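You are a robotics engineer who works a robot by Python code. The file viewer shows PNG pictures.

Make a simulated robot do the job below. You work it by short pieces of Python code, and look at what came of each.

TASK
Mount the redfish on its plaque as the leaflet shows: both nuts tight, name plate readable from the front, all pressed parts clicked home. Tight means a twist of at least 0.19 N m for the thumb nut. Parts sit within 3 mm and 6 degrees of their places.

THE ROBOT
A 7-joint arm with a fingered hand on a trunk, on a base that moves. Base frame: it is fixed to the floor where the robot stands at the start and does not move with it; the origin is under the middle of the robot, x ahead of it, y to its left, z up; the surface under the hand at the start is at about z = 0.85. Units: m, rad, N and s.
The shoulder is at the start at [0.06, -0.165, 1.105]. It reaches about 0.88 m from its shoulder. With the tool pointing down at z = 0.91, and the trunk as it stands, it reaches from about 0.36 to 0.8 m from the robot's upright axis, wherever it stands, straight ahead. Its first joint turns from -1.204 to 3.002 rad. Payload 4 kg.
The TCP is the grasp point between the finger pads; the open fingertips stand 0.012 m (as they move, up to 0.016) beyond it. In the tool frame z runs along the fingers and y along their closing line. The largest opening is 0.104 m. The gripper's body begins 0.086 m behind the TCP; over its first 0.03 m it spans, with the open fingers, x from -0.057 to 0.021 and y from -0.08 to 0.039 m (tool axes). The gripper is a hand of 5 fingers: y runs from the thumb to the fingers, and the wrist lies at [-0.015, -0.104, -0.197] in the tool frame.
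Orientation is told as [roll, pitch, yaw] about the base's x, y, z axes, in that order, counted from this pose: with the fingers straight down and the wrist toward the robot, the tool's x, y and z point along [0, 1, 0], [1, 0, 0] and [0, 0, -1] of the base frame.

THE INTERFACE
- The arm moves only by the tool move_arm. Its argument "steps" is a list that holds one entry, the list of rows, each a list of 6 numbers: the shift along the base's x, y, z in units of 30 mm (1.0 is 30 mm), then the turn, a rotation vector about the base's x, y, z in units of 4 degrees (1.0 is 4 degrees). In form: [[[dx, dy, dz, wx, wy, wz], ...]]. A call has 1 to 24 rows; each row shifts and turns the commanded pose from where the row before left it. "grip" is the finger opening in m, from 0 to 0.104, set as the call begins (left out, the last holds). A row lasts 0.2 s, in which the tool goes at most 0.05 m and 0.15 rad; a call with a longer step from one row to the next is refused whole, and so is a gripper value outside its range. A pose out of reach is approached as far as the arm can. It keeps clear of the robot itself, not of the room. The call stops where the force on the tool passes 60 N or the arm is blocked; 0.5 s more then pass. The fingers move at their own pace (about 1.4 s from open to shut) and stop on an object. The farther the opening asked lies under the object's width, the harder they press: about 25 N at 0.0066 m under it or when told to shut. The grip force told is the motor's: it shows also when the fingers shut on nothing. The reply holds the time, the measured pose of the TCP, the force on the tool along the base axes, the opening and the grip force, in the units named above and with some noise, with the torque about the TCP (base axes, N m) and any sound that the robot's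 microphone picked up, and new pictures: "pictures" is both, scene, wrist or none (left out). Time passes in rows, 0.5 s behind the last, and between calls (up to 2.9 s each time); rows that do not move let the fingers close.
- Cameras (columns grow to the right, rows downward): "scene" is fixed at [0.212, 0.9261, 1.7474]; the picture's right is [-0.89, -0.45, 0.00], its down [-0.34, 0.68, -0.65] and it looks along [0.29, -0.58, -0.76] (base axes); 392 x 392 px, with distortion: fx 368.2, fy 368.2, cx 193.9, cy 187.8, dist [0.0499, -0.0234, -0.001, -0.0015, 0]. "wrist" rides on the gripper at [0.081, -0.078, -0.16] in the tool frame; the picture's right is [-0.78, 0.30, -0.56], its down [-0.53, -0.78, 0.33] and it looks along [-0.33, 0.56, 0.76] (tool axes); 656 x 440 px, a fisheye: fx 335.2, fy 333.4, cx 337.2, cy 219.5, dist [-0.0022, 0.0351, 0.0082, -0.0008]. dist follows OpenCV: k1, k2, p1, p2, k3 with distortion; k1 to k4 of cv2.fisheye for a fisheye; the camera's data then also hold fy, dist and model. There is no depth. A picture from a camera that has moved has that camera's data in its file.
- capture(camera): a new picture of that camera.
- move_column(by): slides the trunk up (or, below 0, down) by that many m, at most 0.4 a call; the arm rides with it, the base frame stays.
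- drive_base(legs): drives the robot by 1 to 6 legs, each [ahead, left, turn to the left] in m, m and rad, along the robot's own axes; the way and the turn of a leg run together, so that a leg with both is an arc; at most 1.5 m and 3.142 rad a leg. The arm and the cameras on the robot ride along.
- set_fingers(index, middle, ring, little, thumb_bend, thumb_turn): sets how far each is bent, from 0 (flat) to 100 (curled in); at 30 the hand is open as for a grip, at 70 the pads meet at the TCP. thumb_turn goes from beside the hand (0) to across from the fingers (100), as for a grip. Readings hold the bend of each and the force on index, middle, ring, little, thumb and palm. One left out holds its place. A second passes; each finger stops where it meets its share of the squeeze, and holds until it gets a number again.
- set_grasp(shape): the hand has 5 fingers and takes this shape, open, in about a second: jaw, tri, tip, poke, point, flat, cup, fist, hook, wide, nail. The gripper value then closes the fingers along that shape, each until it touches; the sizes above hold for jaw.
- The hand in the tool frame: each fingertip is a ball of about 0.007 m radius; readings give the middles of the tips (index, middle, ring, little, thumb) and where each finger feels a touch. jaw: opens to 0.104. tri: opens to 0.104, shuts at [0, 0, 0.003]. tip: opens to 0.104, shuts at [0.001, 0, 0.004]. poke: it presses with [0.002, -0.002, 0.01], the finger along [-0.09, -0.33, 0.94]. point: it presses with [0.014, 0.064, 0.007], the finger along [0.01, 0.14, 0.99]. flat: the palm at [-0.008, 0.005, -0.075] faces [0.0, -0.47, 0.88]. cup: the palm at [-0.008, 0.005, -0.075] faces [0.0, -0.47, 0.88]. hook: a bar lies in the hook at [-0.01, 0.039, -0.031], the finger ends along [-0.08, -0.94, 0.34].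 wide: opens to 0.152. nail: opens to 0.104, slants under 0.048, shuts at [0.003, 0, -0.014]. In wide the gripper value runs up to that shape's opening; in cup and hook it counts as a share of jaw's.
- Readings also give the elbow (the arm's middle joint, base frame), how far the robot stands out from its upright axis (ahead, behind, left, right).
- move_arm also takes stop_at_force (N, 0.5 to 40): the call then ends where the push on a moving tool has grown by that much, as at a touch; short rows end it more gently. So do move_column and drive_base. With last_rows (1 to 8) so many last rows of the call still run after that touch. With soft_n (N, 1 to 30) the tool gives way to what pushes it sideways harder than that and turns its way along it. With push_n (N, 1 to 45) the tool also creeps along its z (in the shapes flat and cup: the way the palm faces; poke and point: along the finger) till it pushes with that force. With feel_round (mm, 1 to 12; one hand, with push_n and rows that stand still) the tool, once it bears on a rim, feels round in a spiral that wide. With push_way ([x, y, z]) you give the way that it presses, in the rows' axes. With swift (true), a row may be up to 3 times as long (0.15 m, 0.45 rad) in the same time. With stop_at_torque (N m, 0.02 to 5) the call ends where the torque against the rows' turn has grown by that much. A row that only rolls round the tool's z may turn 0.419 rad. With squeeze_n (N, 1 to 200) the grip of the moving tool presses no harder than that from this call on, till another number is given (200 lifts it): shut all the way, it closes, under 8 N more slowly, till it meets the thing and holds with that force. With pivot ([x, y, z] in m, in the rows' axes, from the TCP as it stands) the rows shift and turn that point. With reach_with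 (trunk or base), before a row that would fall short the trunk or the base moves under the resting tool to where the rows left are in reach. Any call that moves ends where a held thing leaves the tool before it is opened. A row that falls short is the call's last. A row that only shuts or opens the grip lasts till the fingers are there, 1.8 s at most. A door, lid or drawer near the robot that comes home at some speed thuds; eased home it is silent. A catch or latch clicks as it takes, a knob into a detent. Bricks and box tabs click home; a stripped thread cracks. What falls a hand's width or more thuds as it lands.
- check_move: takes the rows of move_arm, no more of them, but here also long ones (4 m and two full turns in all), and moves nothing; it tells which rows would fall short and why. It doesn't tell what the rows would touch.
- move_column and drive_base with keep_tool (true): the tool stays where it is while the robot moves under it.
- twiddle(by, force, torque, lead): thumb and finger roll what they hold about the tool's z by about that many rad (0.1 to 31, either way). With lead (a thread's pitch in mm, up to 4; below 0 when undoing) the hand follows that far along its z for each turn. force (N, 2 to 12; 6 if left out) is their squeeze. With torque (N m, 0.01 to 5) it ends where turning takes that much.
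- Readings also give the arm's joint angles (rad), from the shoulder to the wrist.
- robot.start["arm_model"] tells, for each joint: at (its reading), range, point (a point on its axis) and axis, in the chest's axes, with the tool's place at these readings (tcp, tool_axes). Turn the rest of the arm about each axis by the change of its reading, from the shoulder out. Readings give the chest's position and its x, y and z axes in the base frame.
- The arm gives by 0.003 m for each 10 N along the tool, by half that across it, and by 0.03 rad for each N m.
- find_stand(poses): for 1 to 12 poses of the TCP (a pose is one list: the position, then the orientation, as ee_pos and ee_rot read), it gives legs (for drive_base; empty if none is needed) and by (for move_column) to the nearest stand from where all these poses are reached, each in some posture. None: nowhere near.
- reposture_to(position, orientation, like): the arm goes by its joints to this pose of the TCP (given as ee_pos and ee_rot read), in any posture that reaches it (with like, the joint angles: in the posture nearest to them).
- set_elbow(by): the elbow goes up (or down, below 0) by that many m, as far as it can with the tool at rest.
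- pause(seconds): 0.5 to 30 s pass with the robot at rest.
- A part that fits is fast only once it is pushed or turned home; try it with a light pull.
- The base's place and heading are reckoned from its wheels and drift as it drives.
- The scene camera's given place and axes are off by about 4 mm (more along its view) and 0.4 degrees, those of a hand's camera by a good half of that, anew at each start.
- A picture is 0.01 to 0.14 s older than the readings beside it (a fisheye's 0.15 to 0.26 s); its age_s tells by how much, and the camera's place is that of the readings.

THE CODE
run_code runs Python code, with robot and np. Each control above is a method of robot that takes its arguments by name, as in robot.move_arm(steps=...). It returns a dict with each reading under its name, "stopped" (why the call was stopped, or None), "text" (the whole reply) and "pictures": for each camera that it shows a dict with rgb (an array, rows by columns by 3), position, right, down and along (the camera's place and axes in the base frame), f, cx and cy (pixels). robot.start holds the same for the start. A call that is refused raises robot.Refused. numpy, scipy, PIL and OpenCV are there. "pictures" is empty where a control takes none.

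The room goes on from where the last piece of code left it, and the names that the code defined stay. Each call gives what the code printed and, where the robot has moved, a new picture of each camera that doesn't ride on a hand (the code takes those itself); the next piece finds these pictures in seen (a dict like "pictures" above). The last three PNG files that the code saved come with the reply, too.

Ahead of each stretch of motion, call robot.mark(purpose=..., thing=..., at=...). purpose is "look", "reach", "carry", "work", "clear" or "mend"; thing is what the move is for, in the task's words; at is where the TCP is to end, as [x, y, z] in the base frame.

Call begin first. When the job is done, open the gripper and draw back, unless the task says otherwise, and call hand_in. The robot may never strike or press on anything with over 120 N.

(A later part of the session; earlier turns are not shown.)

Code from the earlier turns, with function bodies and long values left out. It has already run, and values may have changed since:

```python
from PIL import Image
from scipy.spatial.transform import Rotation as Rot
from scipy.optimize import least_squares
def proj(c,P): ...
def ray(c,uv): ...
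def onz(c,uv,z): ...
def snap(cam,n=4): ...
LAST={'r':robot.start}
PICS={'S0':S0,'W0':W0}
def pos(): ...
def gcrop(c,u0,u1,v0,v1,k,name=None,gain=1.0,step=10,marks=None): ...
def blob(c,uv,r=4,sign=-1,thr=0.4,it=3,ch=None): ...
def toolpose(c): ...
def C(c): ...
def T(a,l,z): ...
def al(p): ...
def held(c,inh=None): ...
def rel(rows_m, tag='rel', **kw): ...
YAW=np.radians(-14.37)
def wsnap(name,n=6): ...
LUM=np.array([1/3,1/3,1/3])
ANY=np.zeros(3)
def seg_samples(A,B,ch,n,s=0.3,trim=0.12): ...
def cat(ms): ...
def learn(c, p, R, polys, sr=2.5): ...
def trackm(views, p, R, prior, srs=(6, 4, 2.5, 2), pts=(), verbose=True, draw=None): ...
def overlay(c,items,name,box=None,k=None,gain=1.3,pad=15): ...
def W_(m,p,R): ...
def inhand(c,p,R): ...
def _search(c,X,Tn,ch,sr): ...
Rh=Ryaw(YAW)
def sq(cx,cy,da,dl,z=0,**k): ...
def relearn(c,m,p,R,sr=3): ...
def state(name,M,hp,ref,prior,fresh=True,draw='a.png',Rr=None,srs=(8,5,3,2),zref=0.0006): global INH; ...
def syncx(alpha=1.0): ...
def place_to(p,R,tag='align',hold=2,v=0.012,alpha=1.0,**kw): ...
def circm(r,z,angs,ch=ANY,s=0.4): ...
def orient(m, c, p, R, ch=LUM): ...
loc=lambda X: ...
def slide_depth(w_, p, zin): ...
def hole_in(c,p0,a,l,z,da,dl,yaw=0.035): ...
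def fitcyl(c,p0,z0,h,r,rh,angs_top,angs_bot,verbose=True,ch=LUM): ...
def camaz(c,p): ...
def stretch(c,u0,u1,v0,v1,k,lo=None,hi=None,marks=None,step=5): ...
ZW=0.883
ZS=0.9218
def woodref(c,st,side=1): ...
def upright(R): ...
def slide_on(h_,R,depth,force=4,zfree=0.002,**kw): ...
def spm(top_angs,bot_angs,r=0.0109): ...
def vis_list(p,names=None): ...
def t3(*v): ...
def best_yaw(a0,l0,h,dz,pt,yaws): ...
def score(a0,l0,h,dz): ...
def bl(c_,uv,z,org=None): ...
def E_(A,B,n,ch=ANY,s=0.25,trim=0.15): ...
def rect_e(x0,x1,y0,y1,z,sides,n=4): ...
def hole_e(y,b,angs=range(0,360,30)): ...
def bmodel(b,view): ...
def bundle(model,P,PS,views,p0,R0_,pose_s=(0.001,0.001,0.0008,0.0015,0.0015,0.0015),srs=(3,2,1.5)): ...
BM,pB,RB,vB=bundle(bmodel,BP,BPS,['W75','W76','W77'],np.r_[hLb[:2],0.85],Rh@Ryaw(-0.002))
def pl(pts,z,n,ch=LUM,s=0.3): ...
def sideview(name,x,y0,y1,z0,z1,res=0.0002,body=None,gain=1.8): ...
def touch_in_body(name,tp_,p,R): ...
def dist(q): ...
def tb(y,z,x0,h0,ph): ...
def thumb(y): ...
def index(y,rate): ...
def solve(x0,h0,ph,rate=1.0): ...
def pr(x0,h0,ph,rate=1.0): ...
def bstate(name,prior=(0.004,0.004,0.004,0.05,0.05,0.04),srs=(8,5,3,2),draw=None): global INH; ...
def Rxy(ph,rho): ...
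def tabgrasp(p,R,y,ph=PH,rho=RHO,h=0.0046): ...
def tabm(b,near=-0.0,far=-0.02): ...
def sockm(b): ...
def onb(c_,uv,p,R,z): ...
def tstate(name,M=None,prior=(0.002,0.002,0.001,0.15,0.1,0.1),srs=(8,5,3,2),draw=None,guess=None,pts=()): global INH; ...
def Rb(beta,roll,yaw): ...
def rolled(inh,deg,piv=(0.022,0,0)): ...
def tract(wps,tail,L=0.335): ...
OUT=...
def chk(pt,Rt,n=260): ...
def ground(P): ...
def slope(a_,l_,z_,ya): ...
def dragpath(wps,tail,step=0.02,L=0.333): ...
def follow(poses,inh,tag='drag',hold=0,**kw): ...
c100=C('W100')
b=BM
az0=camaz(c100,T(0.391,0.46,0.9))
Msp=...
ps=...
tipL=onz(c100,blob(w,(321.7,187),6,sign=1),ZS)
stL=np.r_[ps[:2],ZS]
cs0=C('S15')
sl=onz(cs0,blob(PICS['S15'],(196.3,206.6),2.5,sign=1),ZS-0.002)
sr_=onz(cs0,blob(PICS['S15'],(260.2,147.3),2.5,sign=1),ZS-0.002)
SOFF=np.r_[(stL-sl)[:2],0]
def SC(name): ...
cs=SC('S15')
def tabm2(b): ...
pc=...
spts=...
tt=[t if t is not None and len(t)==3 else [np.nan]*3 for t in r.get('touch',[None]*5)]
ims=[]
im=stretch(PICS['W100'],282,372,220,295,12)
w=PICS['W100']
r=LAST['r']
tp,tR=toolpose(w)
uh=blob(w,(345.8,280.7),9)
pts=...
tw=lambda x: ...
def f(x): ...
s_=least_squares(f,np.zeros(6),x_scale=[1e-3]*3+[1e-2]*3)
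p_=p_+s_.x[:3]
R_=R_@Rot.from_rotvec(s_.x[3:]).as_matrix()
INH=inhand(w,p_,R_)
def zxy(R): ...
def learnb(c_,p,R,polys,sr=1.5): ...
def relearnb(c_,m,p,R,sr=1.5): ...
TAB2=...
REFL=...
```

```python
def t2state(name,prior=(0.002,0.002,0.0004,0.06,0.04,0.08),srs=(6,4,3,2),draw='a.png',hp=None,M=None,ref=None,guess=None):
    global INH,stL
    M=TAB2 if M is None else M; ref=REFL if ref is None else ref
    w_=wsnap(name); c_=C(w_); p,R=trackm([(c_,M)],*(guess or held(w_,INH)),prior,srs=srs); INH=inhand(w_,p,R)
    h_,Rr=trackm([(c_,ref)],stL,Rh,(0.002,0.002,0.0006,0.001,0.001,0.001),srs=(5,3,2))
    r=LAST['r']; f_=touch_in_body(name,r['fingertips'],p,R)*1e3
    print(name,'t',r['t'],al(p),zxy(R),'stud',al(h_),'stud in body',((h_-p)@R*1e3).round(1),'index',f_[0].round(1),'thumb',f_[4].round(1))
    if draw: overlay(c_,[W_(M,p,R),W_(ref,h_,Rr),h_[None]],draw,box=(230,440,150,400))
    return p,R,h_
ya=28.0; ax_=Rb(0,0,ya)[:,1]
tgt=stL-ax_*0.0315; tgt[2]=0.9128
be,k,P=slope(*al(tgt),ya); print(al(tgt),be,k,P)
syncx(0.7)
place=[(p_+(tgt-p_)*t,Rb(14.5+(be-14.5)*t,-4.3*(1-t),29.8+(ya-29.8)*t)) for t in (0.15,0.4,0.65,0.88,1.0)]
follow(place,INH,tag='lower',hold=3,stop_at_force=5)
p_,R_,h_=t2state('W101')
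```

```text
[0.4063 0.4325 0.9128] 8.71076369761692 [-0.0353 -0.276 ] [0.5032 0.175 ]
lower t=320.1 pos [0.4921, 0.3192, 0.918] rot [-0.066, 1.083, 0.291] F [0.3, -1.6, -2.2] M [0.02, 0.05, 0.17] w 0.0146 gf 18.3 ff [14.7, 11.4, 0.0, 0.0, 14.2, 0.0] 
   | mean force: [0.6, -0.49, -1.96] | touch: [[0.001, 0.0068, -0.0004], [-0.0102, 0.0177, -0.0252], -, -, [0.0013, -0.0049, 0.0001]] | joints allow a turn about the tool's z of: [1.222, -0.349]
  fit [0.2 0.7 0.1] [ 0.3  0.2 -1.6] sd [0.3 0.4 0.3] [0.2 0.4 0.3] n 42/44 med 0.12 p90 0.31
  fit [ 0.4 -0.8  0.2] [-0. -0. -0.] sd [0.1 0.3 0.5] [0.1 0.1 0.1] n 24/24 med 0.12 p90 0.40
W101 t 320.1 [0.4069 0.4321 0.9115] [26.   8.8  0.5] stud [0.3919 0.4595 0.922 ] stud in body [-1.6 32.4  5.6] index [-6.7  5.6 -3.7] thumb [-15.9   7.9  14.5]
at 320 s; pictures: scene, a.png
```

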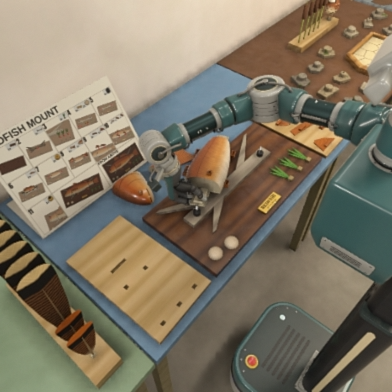

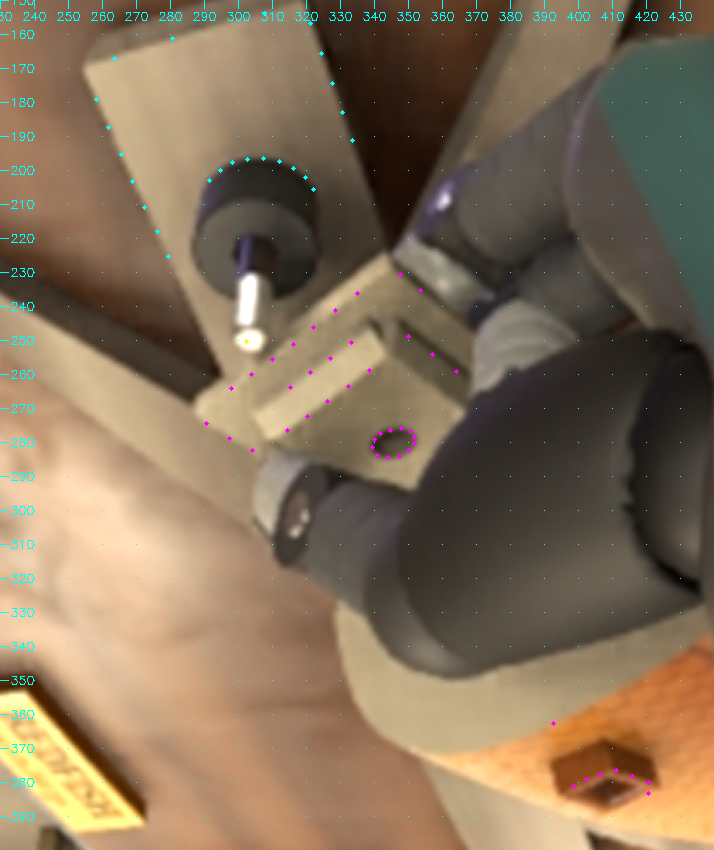

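```python
ax_=Rb(0,0,26)[:,1]; bx_=Rb(0,0,26)[:,0]
rel([np.r_[ax_*0.0016-bx_*0.0005,0,0,0]]*2+[(0,0,0)]*2,tag='ease',grip=0.0,squeeze_n=5)
p_,R_,h_=t2state('W102')
```

```text
ease t=321.4 pos [0.4906, 0.3236, 0.9183] rot [-0.068, 1.083, 0.283] F [0.2, 0.8, -1.7] M [-0.04, 0.05, 0.01] w 0.0141 gf 5.8 ff [5.0, 1.9, 0.1, 0.0, 2.8, 0.1] 
   | mean force: [0.26, -0.19, -2.3] | touch: [[0.0006, 0.0219, -0.0263], [-0.0106, 0.0175, -0.0253], -, -, [0.0008, -0.0037, 0.0015]] | joints allow a turn about the tool's z of: [1.222, -0.349]
  fit [ 0.2 -0.4 -0.3] [ 0.1 -2.2  0.7] sd [0.3 0.4 0.3] [0.2 0.4 0.3] n 41/44 med 0.10 p90 0.33
  fit [0.2 0.4 0.1] [-0. -0. -0.] sd [0.1 0.2 0.5] [0.1 0.1 0.1] n 24/24 med 0.09 p90 0.26
W102 t 321.4 [0.4052 0.4361 0.9115] [26.6  8.8 -1.9] stud [0.3917 0.4607 0.9219] stud in body [-0.9 29.3  6. ] index [-8.   4.8 -5.7] thumb [-16.9   7.6  16.3]
at 321 s; pictures: scene, a.png
```

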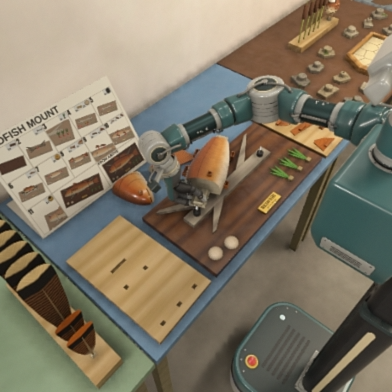

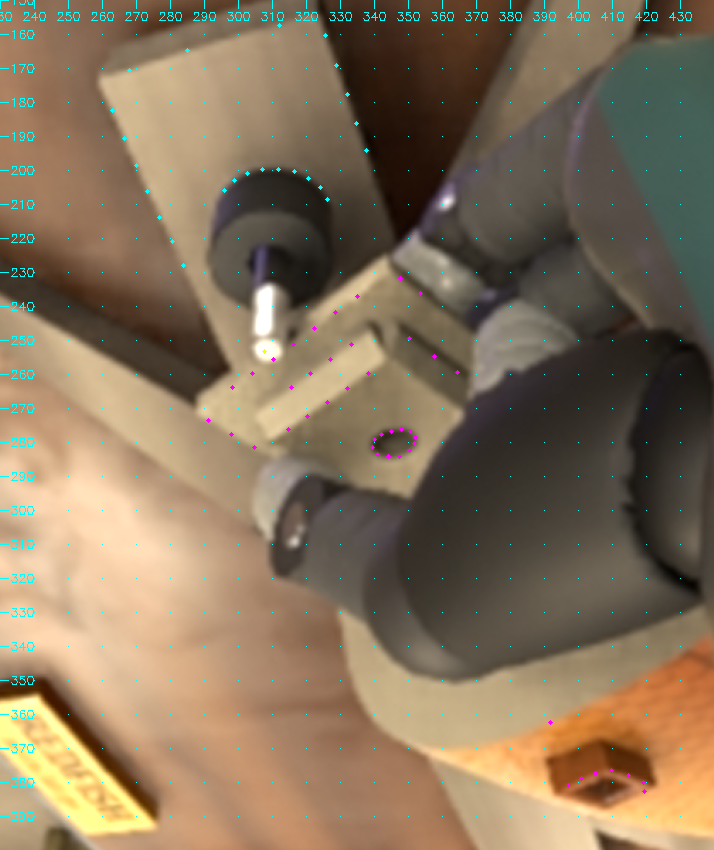

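```python
print(touch_in_body('W102',[[0.0006,0.0219,-0.0263]],p_,R_).round(4))
robot.mark(purpose="mend",thing="body",at=[float(x) for x in pos()+R_[:,1]*0.007])
rel([np.r_[R_[:,1]*0.0024,0,0,0]]*3+[(0,0,0)]*2,tag='slide',stop_at_force=9)
g=held(wsnap('W103'),INH); g=(g[0]-g[1][:,1]*0.005,g[1])
p_,R_,h_=t2state('W103',prior=(0.002,0.004,0.0004,0.06,0.04,0.08),srs=(8,6,4,3,2),guess=g)
```

```text
[[ 0.0233  0.0093 -0.0013]]
slide t=322.6 pos [0.4882, 0.3278, 0.9198] rot [-0.068, 1.081, 0.286] F [1.0, -2.9, -2.1] M [-0.03, 0.06, -0.03] w 0.0142 gf 4.9 ff [4.1, 1.6, 0.0, 0.0, 2.5, 0.0] 
   | mean force: [1.62, -3.0, -1.75] | touch: [[0.0027, 0.021, -0.0253], [-0.0105, 0.0179, -0.0243], -, -, [0.0016, -0.0044, 0.0018]] | joints allow a turn about the tool's z of: [1.222, -0.349]
  fit [-0.3  1.  -0.2] [ 0.3 -0.2  0.9] sd [0.3 0.4 0.3] [0.2 0.4 0.3] n 42/44 med 0.11 p90 0.39
  fit [ 0.1 -1.2  0.1] [-0. -0. -0.] sd [0.1 0.3 0.5] [0.1 0.1 0.1] n 24/24 med 0.12 p90 0.29
W103 t 322.6 [0.4039 0.4352 0.9125] [27.8  8.9 -2.3] stud [0.3916 0.459  0.9219] stud in body [ 0.5 28.   5.1] index [-7.1  8.5 -6.9] thumb [-15.9  10.   16.4]
at 323 s; pictures: scene, a.png
```

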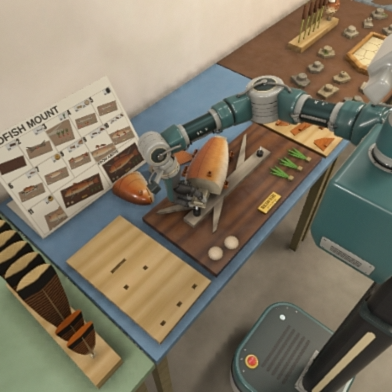

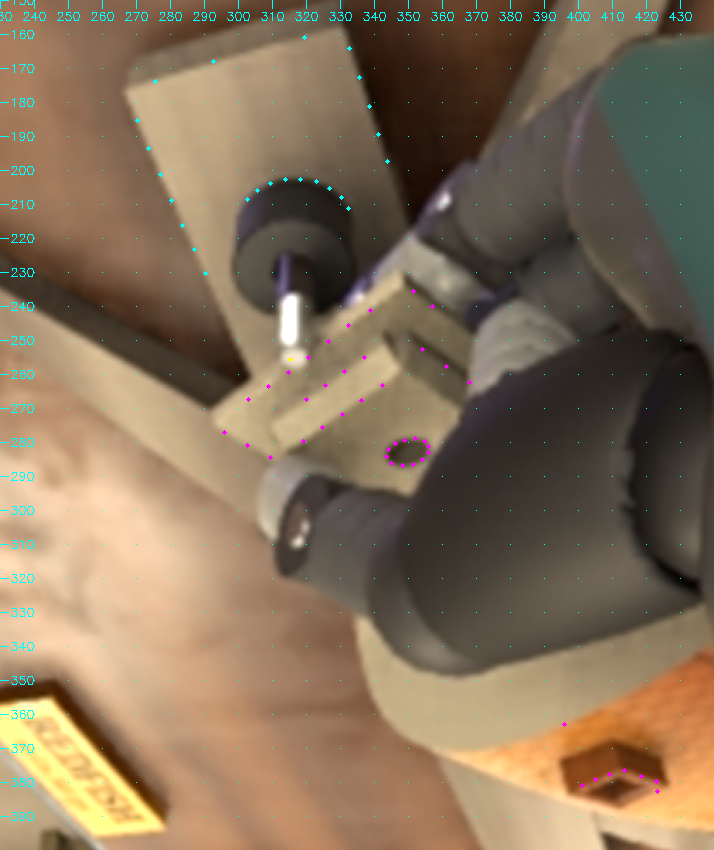

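```python
rel([np.r_[R_[:,1]*0.0015,0,0,0]]*2+[(0,0,0)]*2,tag='slide',stop_at_force=6)
g=held(wsnap('W104'),INH); g=(g[0]-g[1][:,1]*0.0028,g[1])
p_,R_,h_=t2state('W104',prior=(0.002,0.003,0.0004,0.06,0.04,0.08),srs=(6,4,3,2),guess=g)
gcrop(PICS['W104'],285,385,205,315,9,'b.png',gain=1.3)
```

```text
slide t=323.6 pos [0.4875, 0.3313, 0.9211] rot [-0.068, 1.081, 0.291] F [0.9, -2.1, -2.6] M [-0.05, 0.08, -0.04] w 0.0157 gf 4.8 ff [4.7, 2.4, 0.0, 0.0, 2.1, 0.1] 
   | mean force: [1.15, -2.76, -3.22] | touch: [[0.0007, 0.0222, -0.0259], [-0.0109, 0.0189, -0.0249], -, -, [0.0011, -0.0054, 0.0019]] | joints allow a turn about the tool's z of: [1.222, -0.349]
  fit [-0.1 -0.6 -0.1] [-0.   0.6  0.1] sd [0.3 0.4 0.3] [0.2 0.4 0.3] n 38/44 med 0.13 p90 0.45
  fit [-0.1 -0.8  0.3] [-0.  0. -0.] sd [0.1 0.3 0.5] [0.1 0.1 0.1] n 24/24 med 0.11 p90 0.36
W104 t 323.6 [0.4036 0.4354 0.9126] [27.9  8.9 -1.8] stud [0.3914 0.4595 0.9221] stud in body [ 0.6 28.1  5.2] index [-6.2 11.8 -5.1] thumb [-15.9  13.4  16.4]
at 324 s; pictures: scene, a.png, b.png
```

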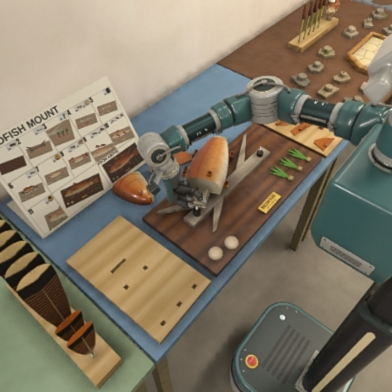

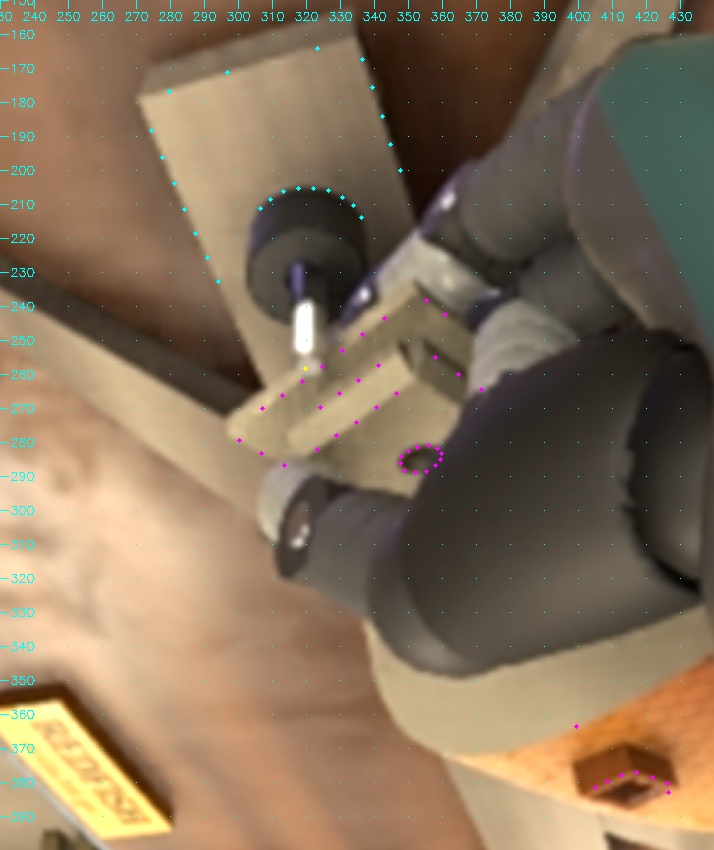

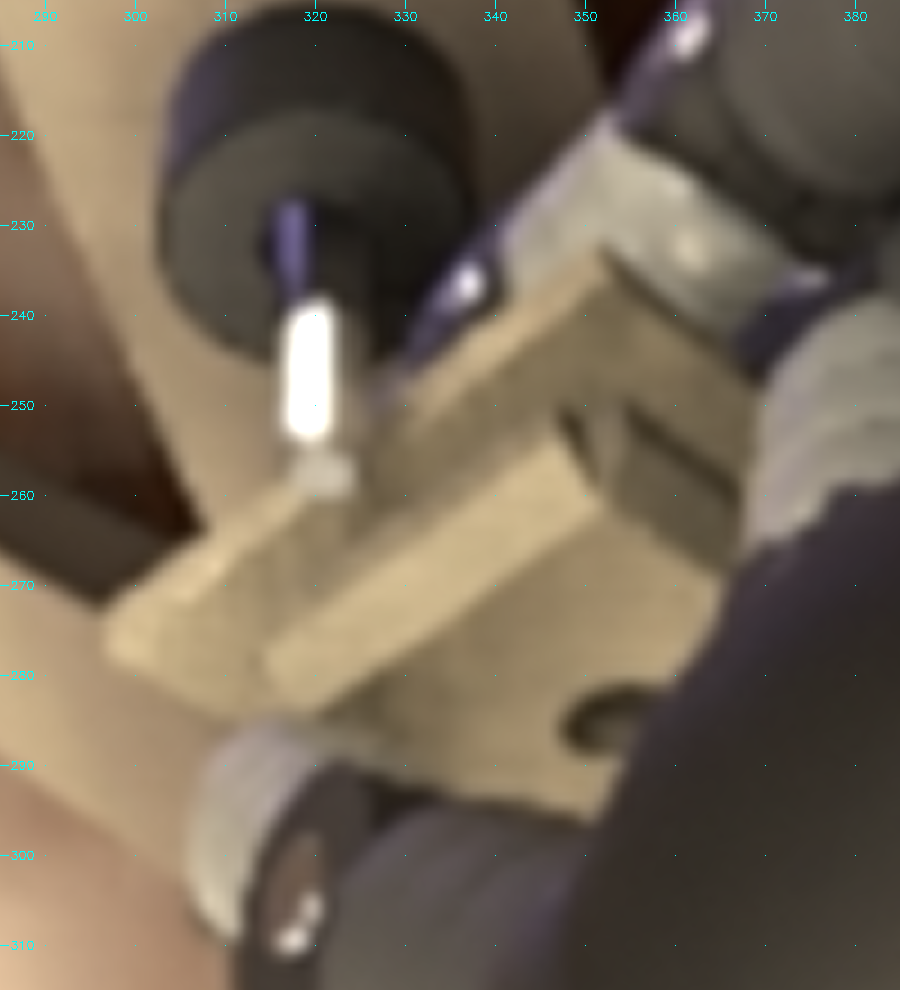

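```python
c104=C('W104'); u=proj(c104,W_(TAB2,p_,R_)); keep=~((u[:,0]>354)&(u[:,1]>278)&(u[:,1]<295))&~((u[:,0]>364)&(u[:,1]<270))
TAB2={k:v[keep] for k,v in TAB2.items()}
dc=(p_-np.array(c104['position'])); dc/=np.linalg.norm(dc); print('ray in body',dc@R_)
# shift the model along the camera ray so that the end face just touches the stud
TAB2['X']=TAB2['X']  # edges stay as learned; only the in-hand depth changes
p_=p_+dc*0.001; INH=inhand(PICS['W104'],p_,R_)
p_,R_,h_=t2state('W104',prior=(0.002,0.002,0.0002,0.06,0.04,0.08),srs=(3,2),draw=None); stL=h_.copy()
robot.mark(purpose="carry",thing="body",at=[float(x) for x in stL+[0,0,-0.003]])
syncx(0.5)
def bp(al_,z,ya): be,_,_=slope(al_[0],al_[1],z,ya); return T(al_[0],al_[1],z),Rb(be,0,ya)
a0=al(p_-R_[:,1]*0.0015); a1=al(stL); m=lambda t:a0+(a1-a0)*t
poses=[bp(a0,0.914,27.6),bp(a0,0.922,27.6),bp(m(0.03),0.931,27.6),bp(m(0.25),0.9365,27.4),bp(m(0.6),0.937,27.2),bp(m(0.92),0.9355,27),bp(m(1),0.931,27),bp(m(1),0.926,27)]
print([zxy(q[1]) for q in poses])
follow(poses,INH,tag='over',hold=3,stop_at_force=6,grip=0.0,squeeze_n=9)
p_,R_,h_=t2state('W105',prior=(0.002,0.002,0.0003,0.06,0.04,0.08))
```

```text
ray in body [-0.4457 -0.6312 -0.6347]
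  fit [-0.1 -0.1  0. ] [-0.4  0.4 -0.1] sd [0.2 0.2 0.2] [0.2 0.4 0.3] n 35/36 med 0.11 p90 0.37
  fit [-0.1 -0.8  0.3] [-0. -0. -0.] sd [0.1 0.3 0.5] [0.1 0.1 0.1] n 24/24 med 0.11 p90 0.31
W104 t 323.6 [0.4035 0.4346 0.9119] [27.8  8.6 -1.3] stud [0.3914 0.4595 0.9221] stud in body [ 1.1 28.8  6. ] index [-5.6 12.5 -4.4] thumb [-15.6  14.   17. ]
[array([27.6,  8.9, -0. ]), array([27.6, 10.5,  0. ]), array([27.6, 12.3,  0. ]), array([27.4, 13.1,  0. ]), array([27.2, 12.6,  0. ]), array([27. , 11.9,  0. ]), array([27., 11., -0.]), array([27. , 10.1,  0. ])]
over t=327.2 pos [0.4835, 0.3604, 0.9348] rot [0.0, 1.099, 0.344] F [0.5, 0.2, -1.6] M [-0.05, 0.07, 0.14] w 0.0134 gf 9.0 ff [7.7, 3.6, 0.0, 0.0, 6.1, 0.1] 
   | mean force: [0.49, 0.02, -2.01] | touch: [[0.0, 0.0078, 0.0005], [-0.01, 0.0176, -0.0248], -, -, [0.0006, -0.0049, 0.0019]] | joints allow a turn about the tool's z of: [1.047, -0.524]
  fit [ 0.5  0.1 -0.1] [ 1.1 -1.1  3.2] sd [0.3 0.3 0.3] [0.2 0.6 0.4] n 33/36 med 0.13 p90 0.33
  fit [ 1.7  2.4 -0.1] [0. 0. 0.] sd [0.2 0.4 0.5] [0.1 0.1 0.1] n 17/24 med 0.27 p90 1.15
W105 t 327.2 [0.3926 0.4625 0.9248] [30.5 11.3 -1.6] stud [0.393  0.4618 0.922 ] stud in body [-0.  -1.3 -2.6] index [-6.2 13.4 -3.6] thumb [-13.6  16.   16.5]
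at 327 s; pictures: scene, a.png
```

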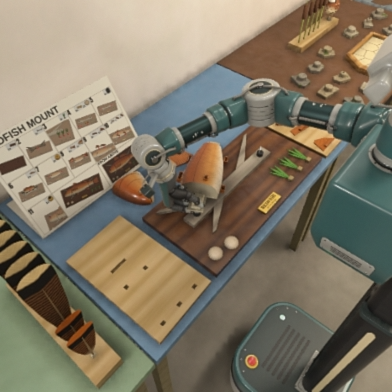

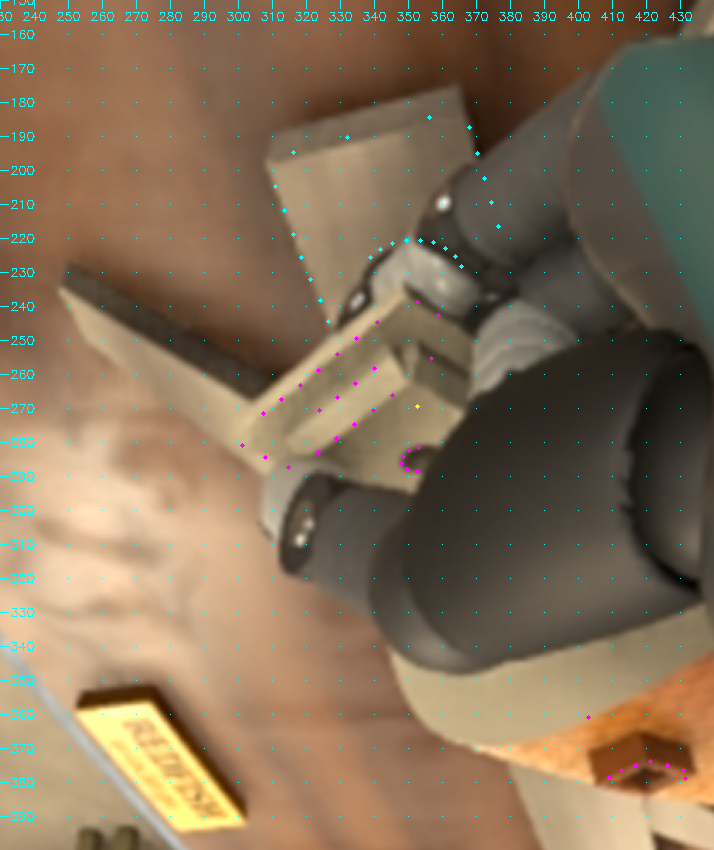

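```python
h104=stL.copy()
gcrop(PICS['W104'],190,350,150,330,5.5,'b.png',gain=1.3)
zz=ZW-ZS
mb=cat([seg_samples((-0.0201,0.036,zz),(-0.0201,0.0,zz),ANY,7),seg_samples((-0.018,0.037,zz),(0.018,0.037,zz),ANY,8),seg_samples((0.0201,0.037,zz),(0.0201,0.027,zz),ANY,2),
        seg_samples((-0.073,0.015,zz-0.001),(-0.035,-0.031,zz-0.001),ANY,7),seg_samples((-0.073,0.002,zz-0.001),(-0.05,-0.04,zz-0.001),ANY,6)])
overlay(c104,[W_(mb,h104,Rh)],'a.png',box=(190,350,150,330))
```

```text
at 327 s; pictures: b.png, a.png
```

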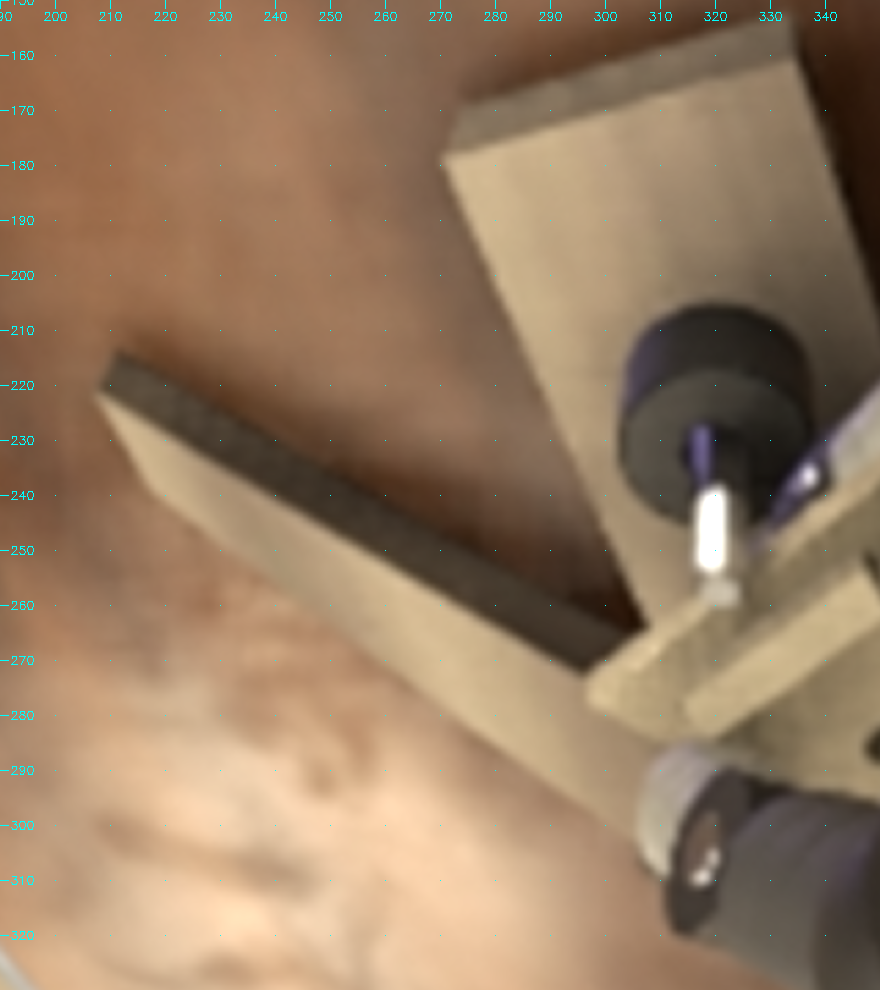

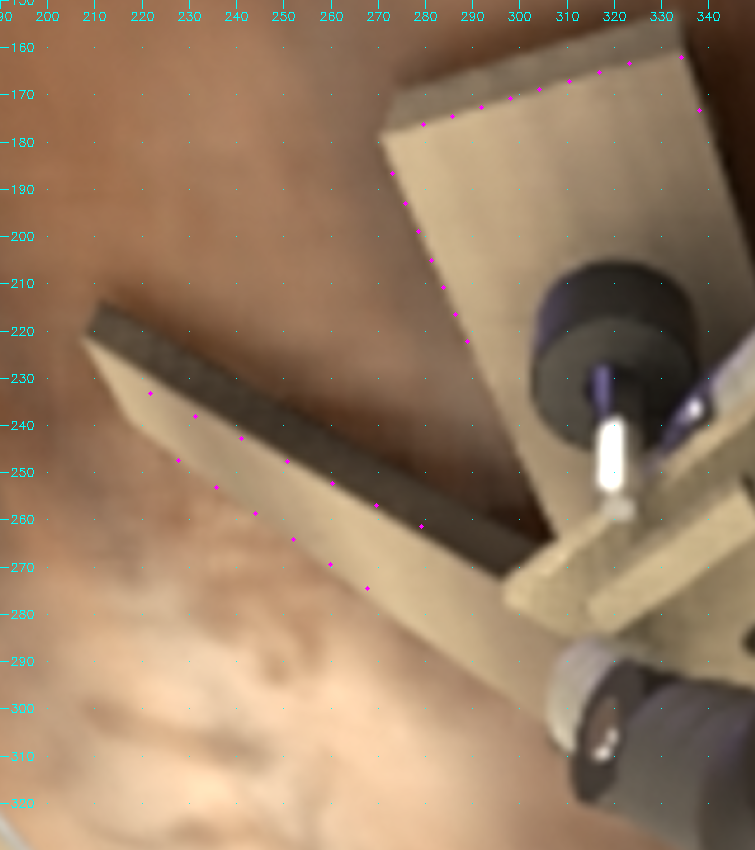

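```python
REFL2=learn(c104,h104,Rh,[([(271,179,ZW),(290,224,ZW)],LUM,7),([(272,178,ZW),(335,161,ZW)],LUM,8),([(335.3,161,ZW),(338.5,171,ZW)],LUM,2),([(209,222,ZW-0.001),(270,257,ZW-0.001)],LUM,8),([(208,222,ZW-0.001),(217,238,ZW-0.001)],LUM,3)],sr=2.5)
p_,R_,h_=t2state('W105',prior=(0.002,0.002,0.0003,0.06,0.04,0.08),srs=(3,2),ref=REFL2)
print('hole-stud',al(p_-h_)*1e3)
S=snap('scene',6); PICS['S16']=S; cs=SC('S16')
P=np.array([(-0.0635,-0.086,b['zs']),(-0.0555,-0.237,b['zs']),(-0.0127,-0.066,b['zp']),(-0.054,-0.0405,0),(0.061,-0.212,b['zs']),(0,-0.321,b['zt'])])@R_.T+p_
overlay(cs,[P],'b.png',box=(165,265,125,225),k=10)
```

```text
fit [-0. -0. -0.] [-0. -0.  0.] sd [0.3 0.3 0.3] [0.2 0.6 0.4] n 33/36 med 0.11 p90 0.35
  fit [ 1.5  0.8 -0.4] [ 0. -0.  0.] sd [0.1 0.3 0.4] [0.1 0.1 0.1] n 28/28 med 0.18 p90 0.31
W105 t 327.2 [0.3926 0.4624 0.9248] [30.5 11.3 -1.6] stud [0.3928 0.4603 0.9217] stud in body [-1.  -2.5 -2.6] index [-6.2 13.4 -3.6] thumb [-13.6  16.   16.6]
hole-stud [-0.2195  2.1653  3.1001]
at 327 s; pictures: a.png, b.png
```

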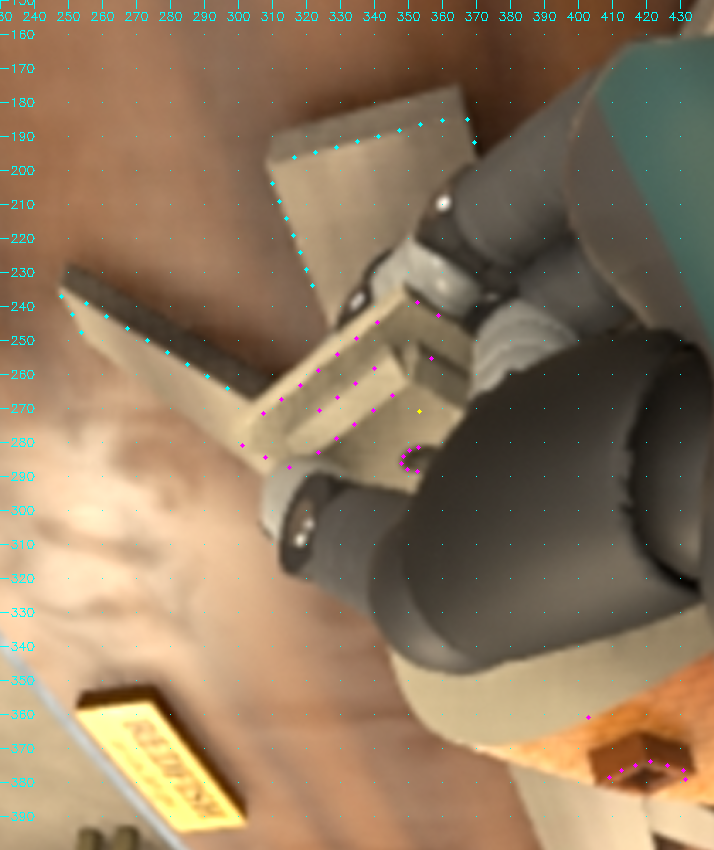

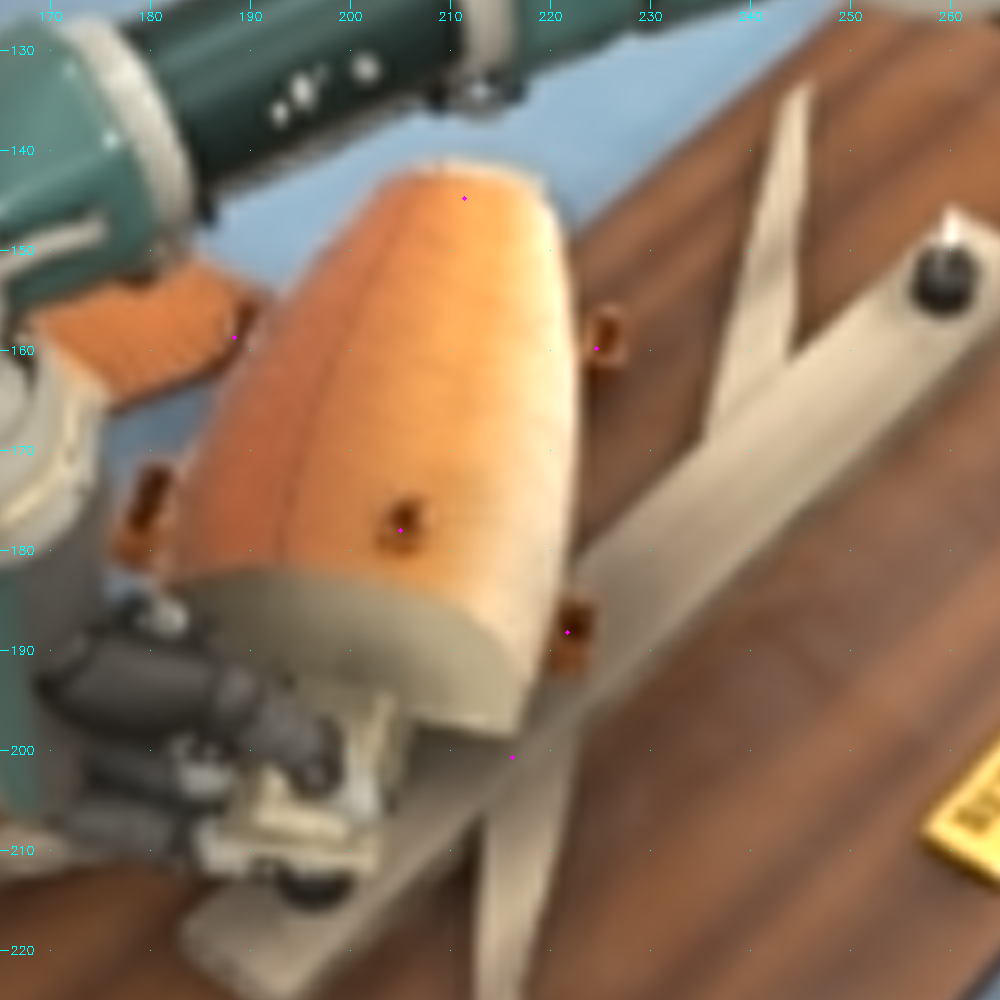

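```python
stL=h_.copy()
off=np.r_[(h_-p_)[:2],0]
wv=Rb(0,0,29)[:,0]*np.radians(-0.55)
r=rel([np.r_[off,0,0,0],(0,0,0),(0,0,0)]+[np.r_[0,0,-0.0025,wv*0.9]]*5,tag='thread',stop_at_force=3.5)
p_,R_,h_=t2state('W106',prior=(0.002,0.002,0.0003,0.06,0.04,0.08),ref=REFL2)
print('hole-stud',al(p_-h_)*1e3)
gcrop(PICS['W106'],285,385,205,315,9,'b.png',gain=1.3)
```

```text
thread t=329.2 pos [0.4827, 0.3567, 0.923] rot [-0.1, 1.104, 0.255] F [0.8, 1.8, -1.2] M [-0.01, 0.05, 0.14] w 0.0134 gf 8.9 ff [8.1, 3.8, 0.0, 0.1, 6.6, 0.1] 
   | touch: [[-0.0003, 0.0089, 0.0011], [-0.0098, 0.0179, -0.025], -, -, [0.0015, -0.0053, 0.0019]] | joints allow a turn about the tool's z of: [1.047, -0.524]
  fit [-0.4  0.6  0. ] [ 0.5  0.7 -0.2] sd [0.3 0.3 0.3] [0.2 0.5 0.3] n 34/36 med 0.11 p90 0.41
  fit [-1.1 -0.3 -1.1] [ 0. -0.  0.] sd [0.1 0.3 0.3] [0.1 0.1 0.1] n 27/28 med 0.18 p90 0.34
W106 t 329.2 [0.3915 0.4593 0.9134] [30.3  9.2 -1. ] stud [0.3918 0.4599 0.9206] stud in body [0.7 1.5 7. ] index [-5.8 12.8 -3.7] thumb [-14.3  16.2  16.8]
hole-stud [-0.3026 -0.6301 -7.2048]
at 329 s; pictures: scene, a.png, b.png
```

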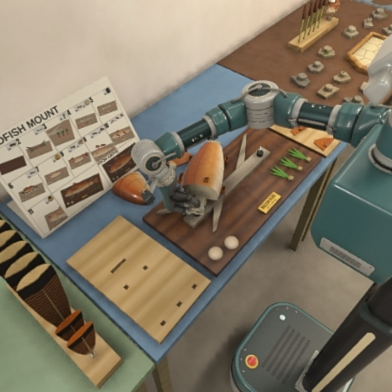

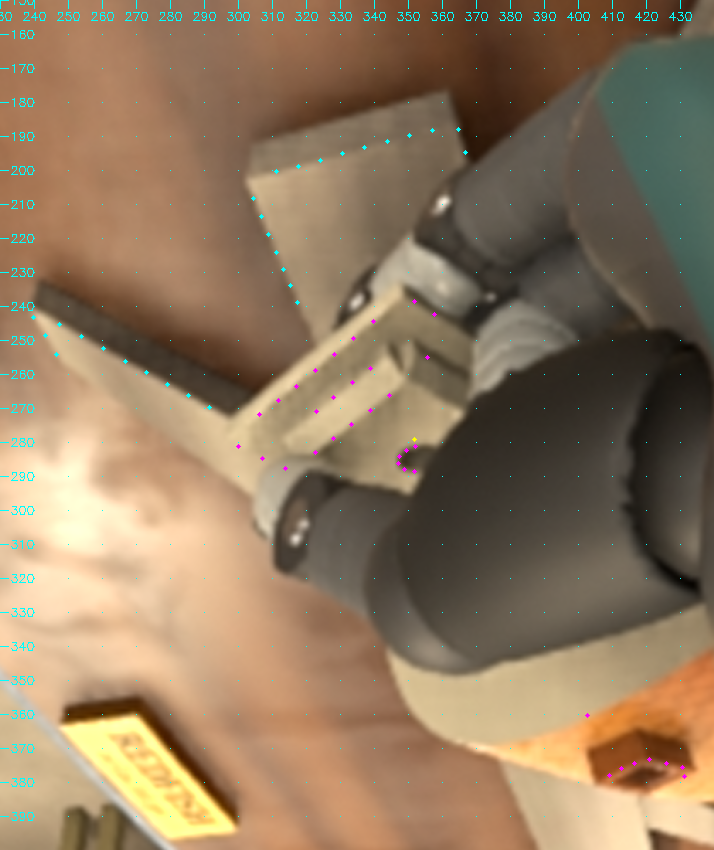

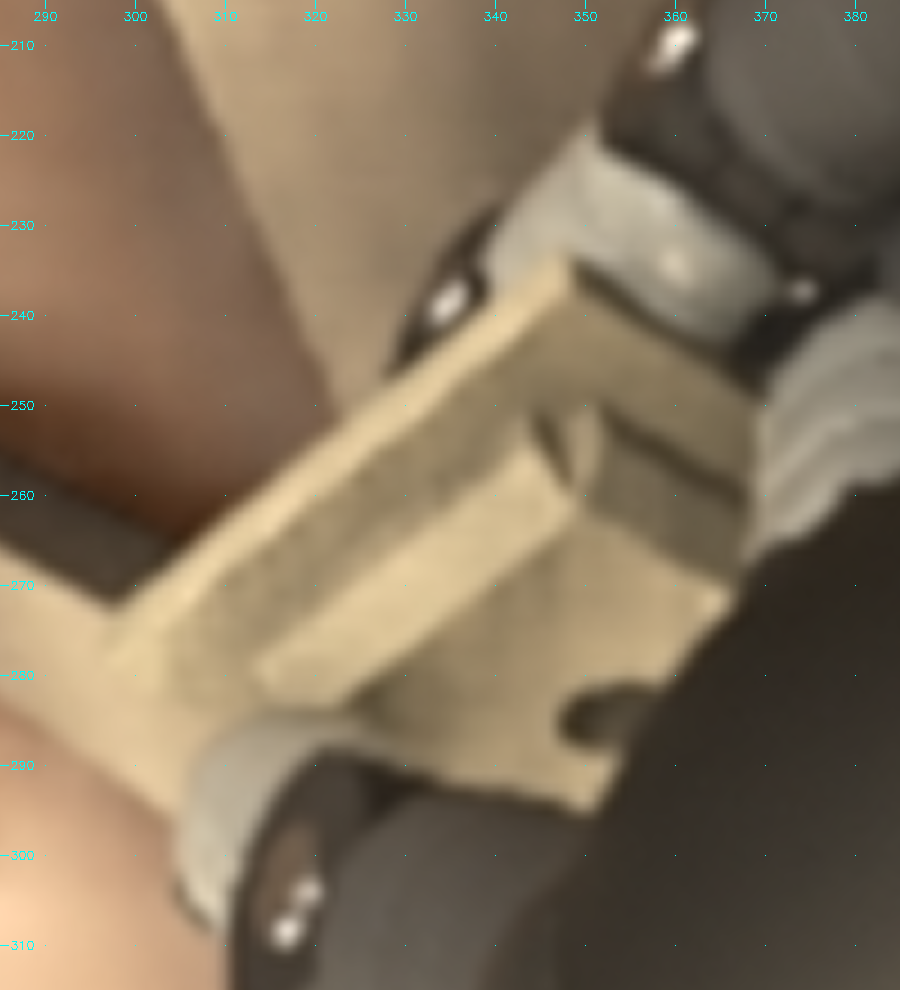

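```python
r=rel([np.r_[0,0,-0.0022,wv*0.8]]*3+[(0,0,0)],tag='thread',stop_at_force=3.5)
p_,R_,h_=t2state('W107',prior=(0.002,0.002,0.0003,0.06,0.04,0.08),ref=REFL2)
print('hole-stud',al(p_-h_)*1e3)
gcrop(PICS['W107'],285,385,205,315,9,'b.png',gain=1.3)
```

```text
thread t=330.2 pos [0.4823, 0.3583, 0.9161] rot [-0.148, 1.1, 0.209] F [1.8, 2.9, 1.9] M [0.02, 0.05, 0.09] w 0.0134 gf 9.0 ff [11.5, 4.5, 0.0, 0.1, 7.3, 0.0] 
   | touch: [[0.0012, 0.01, 0.0013], [-0.0098, 0.0179, -0.0247], -, -, [0.0022, -0.0059, 0.0016]] | joints allow a turn about the tool's z of: [1.047, -0.524]
  fit [0.1 0.3 0. ] [-0.2 -0.5  0.3] sd [0.3 0.3 0.3] [0.2 0.4 0.3] n 34/36 med 0.17 p90 0.62
  fit [-1.2 -0.  -0.4] [ 0. -0. -0.] sd [0.1 0.3 0.3] [0.1 0.1 0.1] n 26/28 med 0.17 p90 0.45
W107 t 330.2 [0.3911 0.4597 0.9082] [30.6  7.7 -1.5] stud [0.3916 0.4602 0.9213] stud in body [ 1.   1.9 13. ] index [-6.  14.  -2.7] thumb [-14.1  16.   16.9]
hole-stud [ -0.5136  -0.5049 -13.1625]
at 330 s; pictures: scene, a.png, b.png
```

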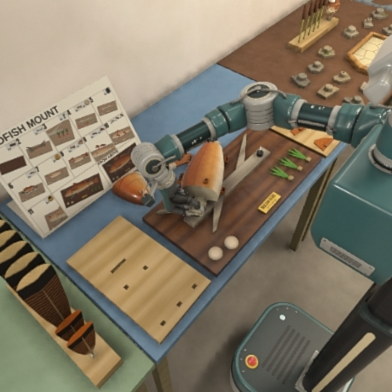

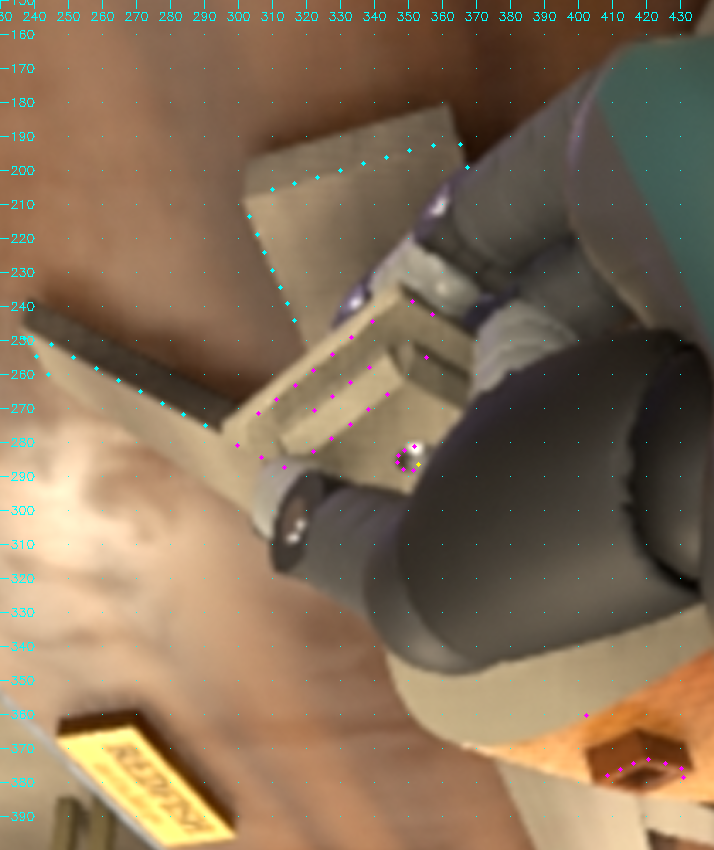

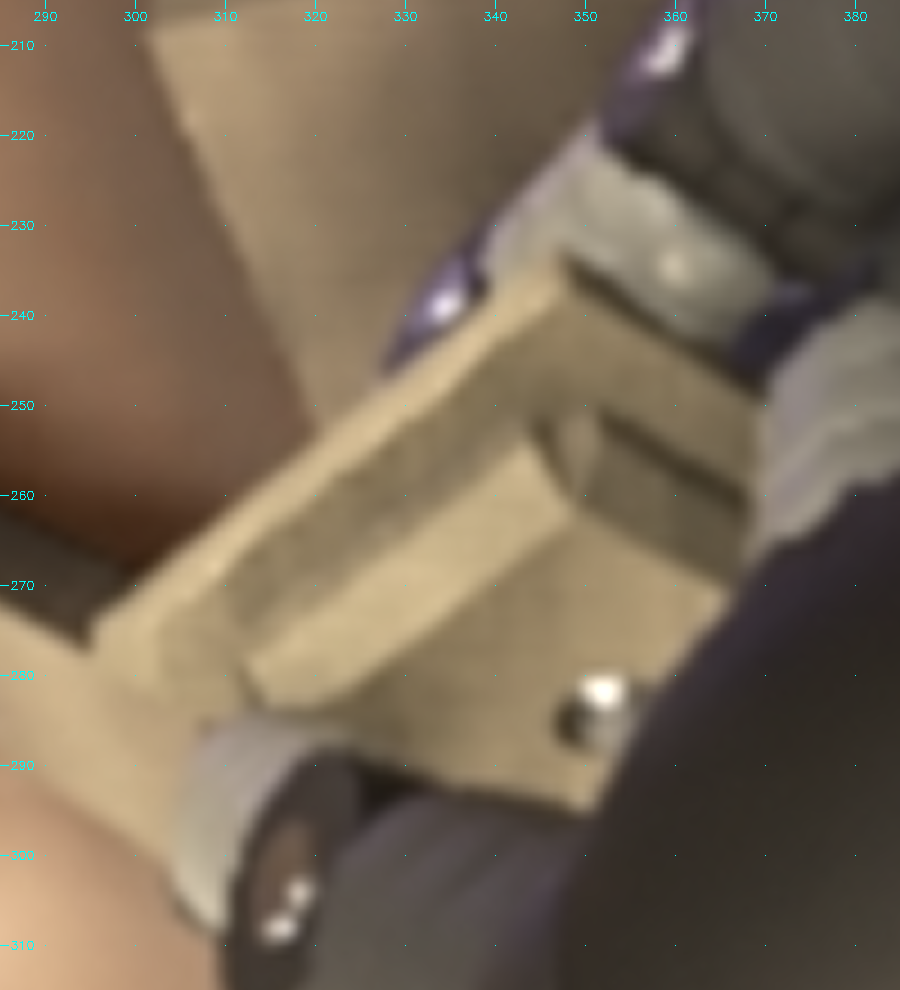

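```python
ax_=Rb(0,0,30)[:,1]
robot.mark(purpose="clear",thing="body",at=[float(x) for x in pos()+ax_*0.03+[0,0,0.04]])
rows=[np.r_[ax_*0.002+[0,0,0.001],0,0,0],np.r_[ax_*0.003+[0,0,-0.001],0,0,0],np.r_[ax_*0.003+[0,0,-0.002],0,0,0],np.r_[ax_*0.004+[0,0,-0.002],0,0,0],np.r_[ax_*0.005+[0,0,-0.001],0,0,0],np.r_[ax_*0.006,0,0,0],np.r_[ax_*0.004+[0,0,0.002],0,0,0]]
r=rel(rows,tag='let go',grip=0.019,stop_at_force=7)
w=wsnap('W108'); c=C(w)
gcrop(w,260,460,190,400,5,'b.png',gain=1.3)
S=snap('scene',6); PICS['S17']=S; gcrop(S,165,265,125,235,9,'c.png',gain=1.2,step=20)
```

```text
let go t=332.2 pos [0.4744, 0.3847, 0.9135] rot [-0.151, 1.1, 0.205] F [-0.8, 0.2, 0.1] M [0.0, -0.01, 0.0] w 0.0175 gf 0.2 ff [0.1, 0.0, 0.0, 0.1, 0.0, 0.0] 
   | joints allow a turn about the tool's z of: [0.873, -0.524]
at 332 s; pictures: scene, b.png, c.png
```

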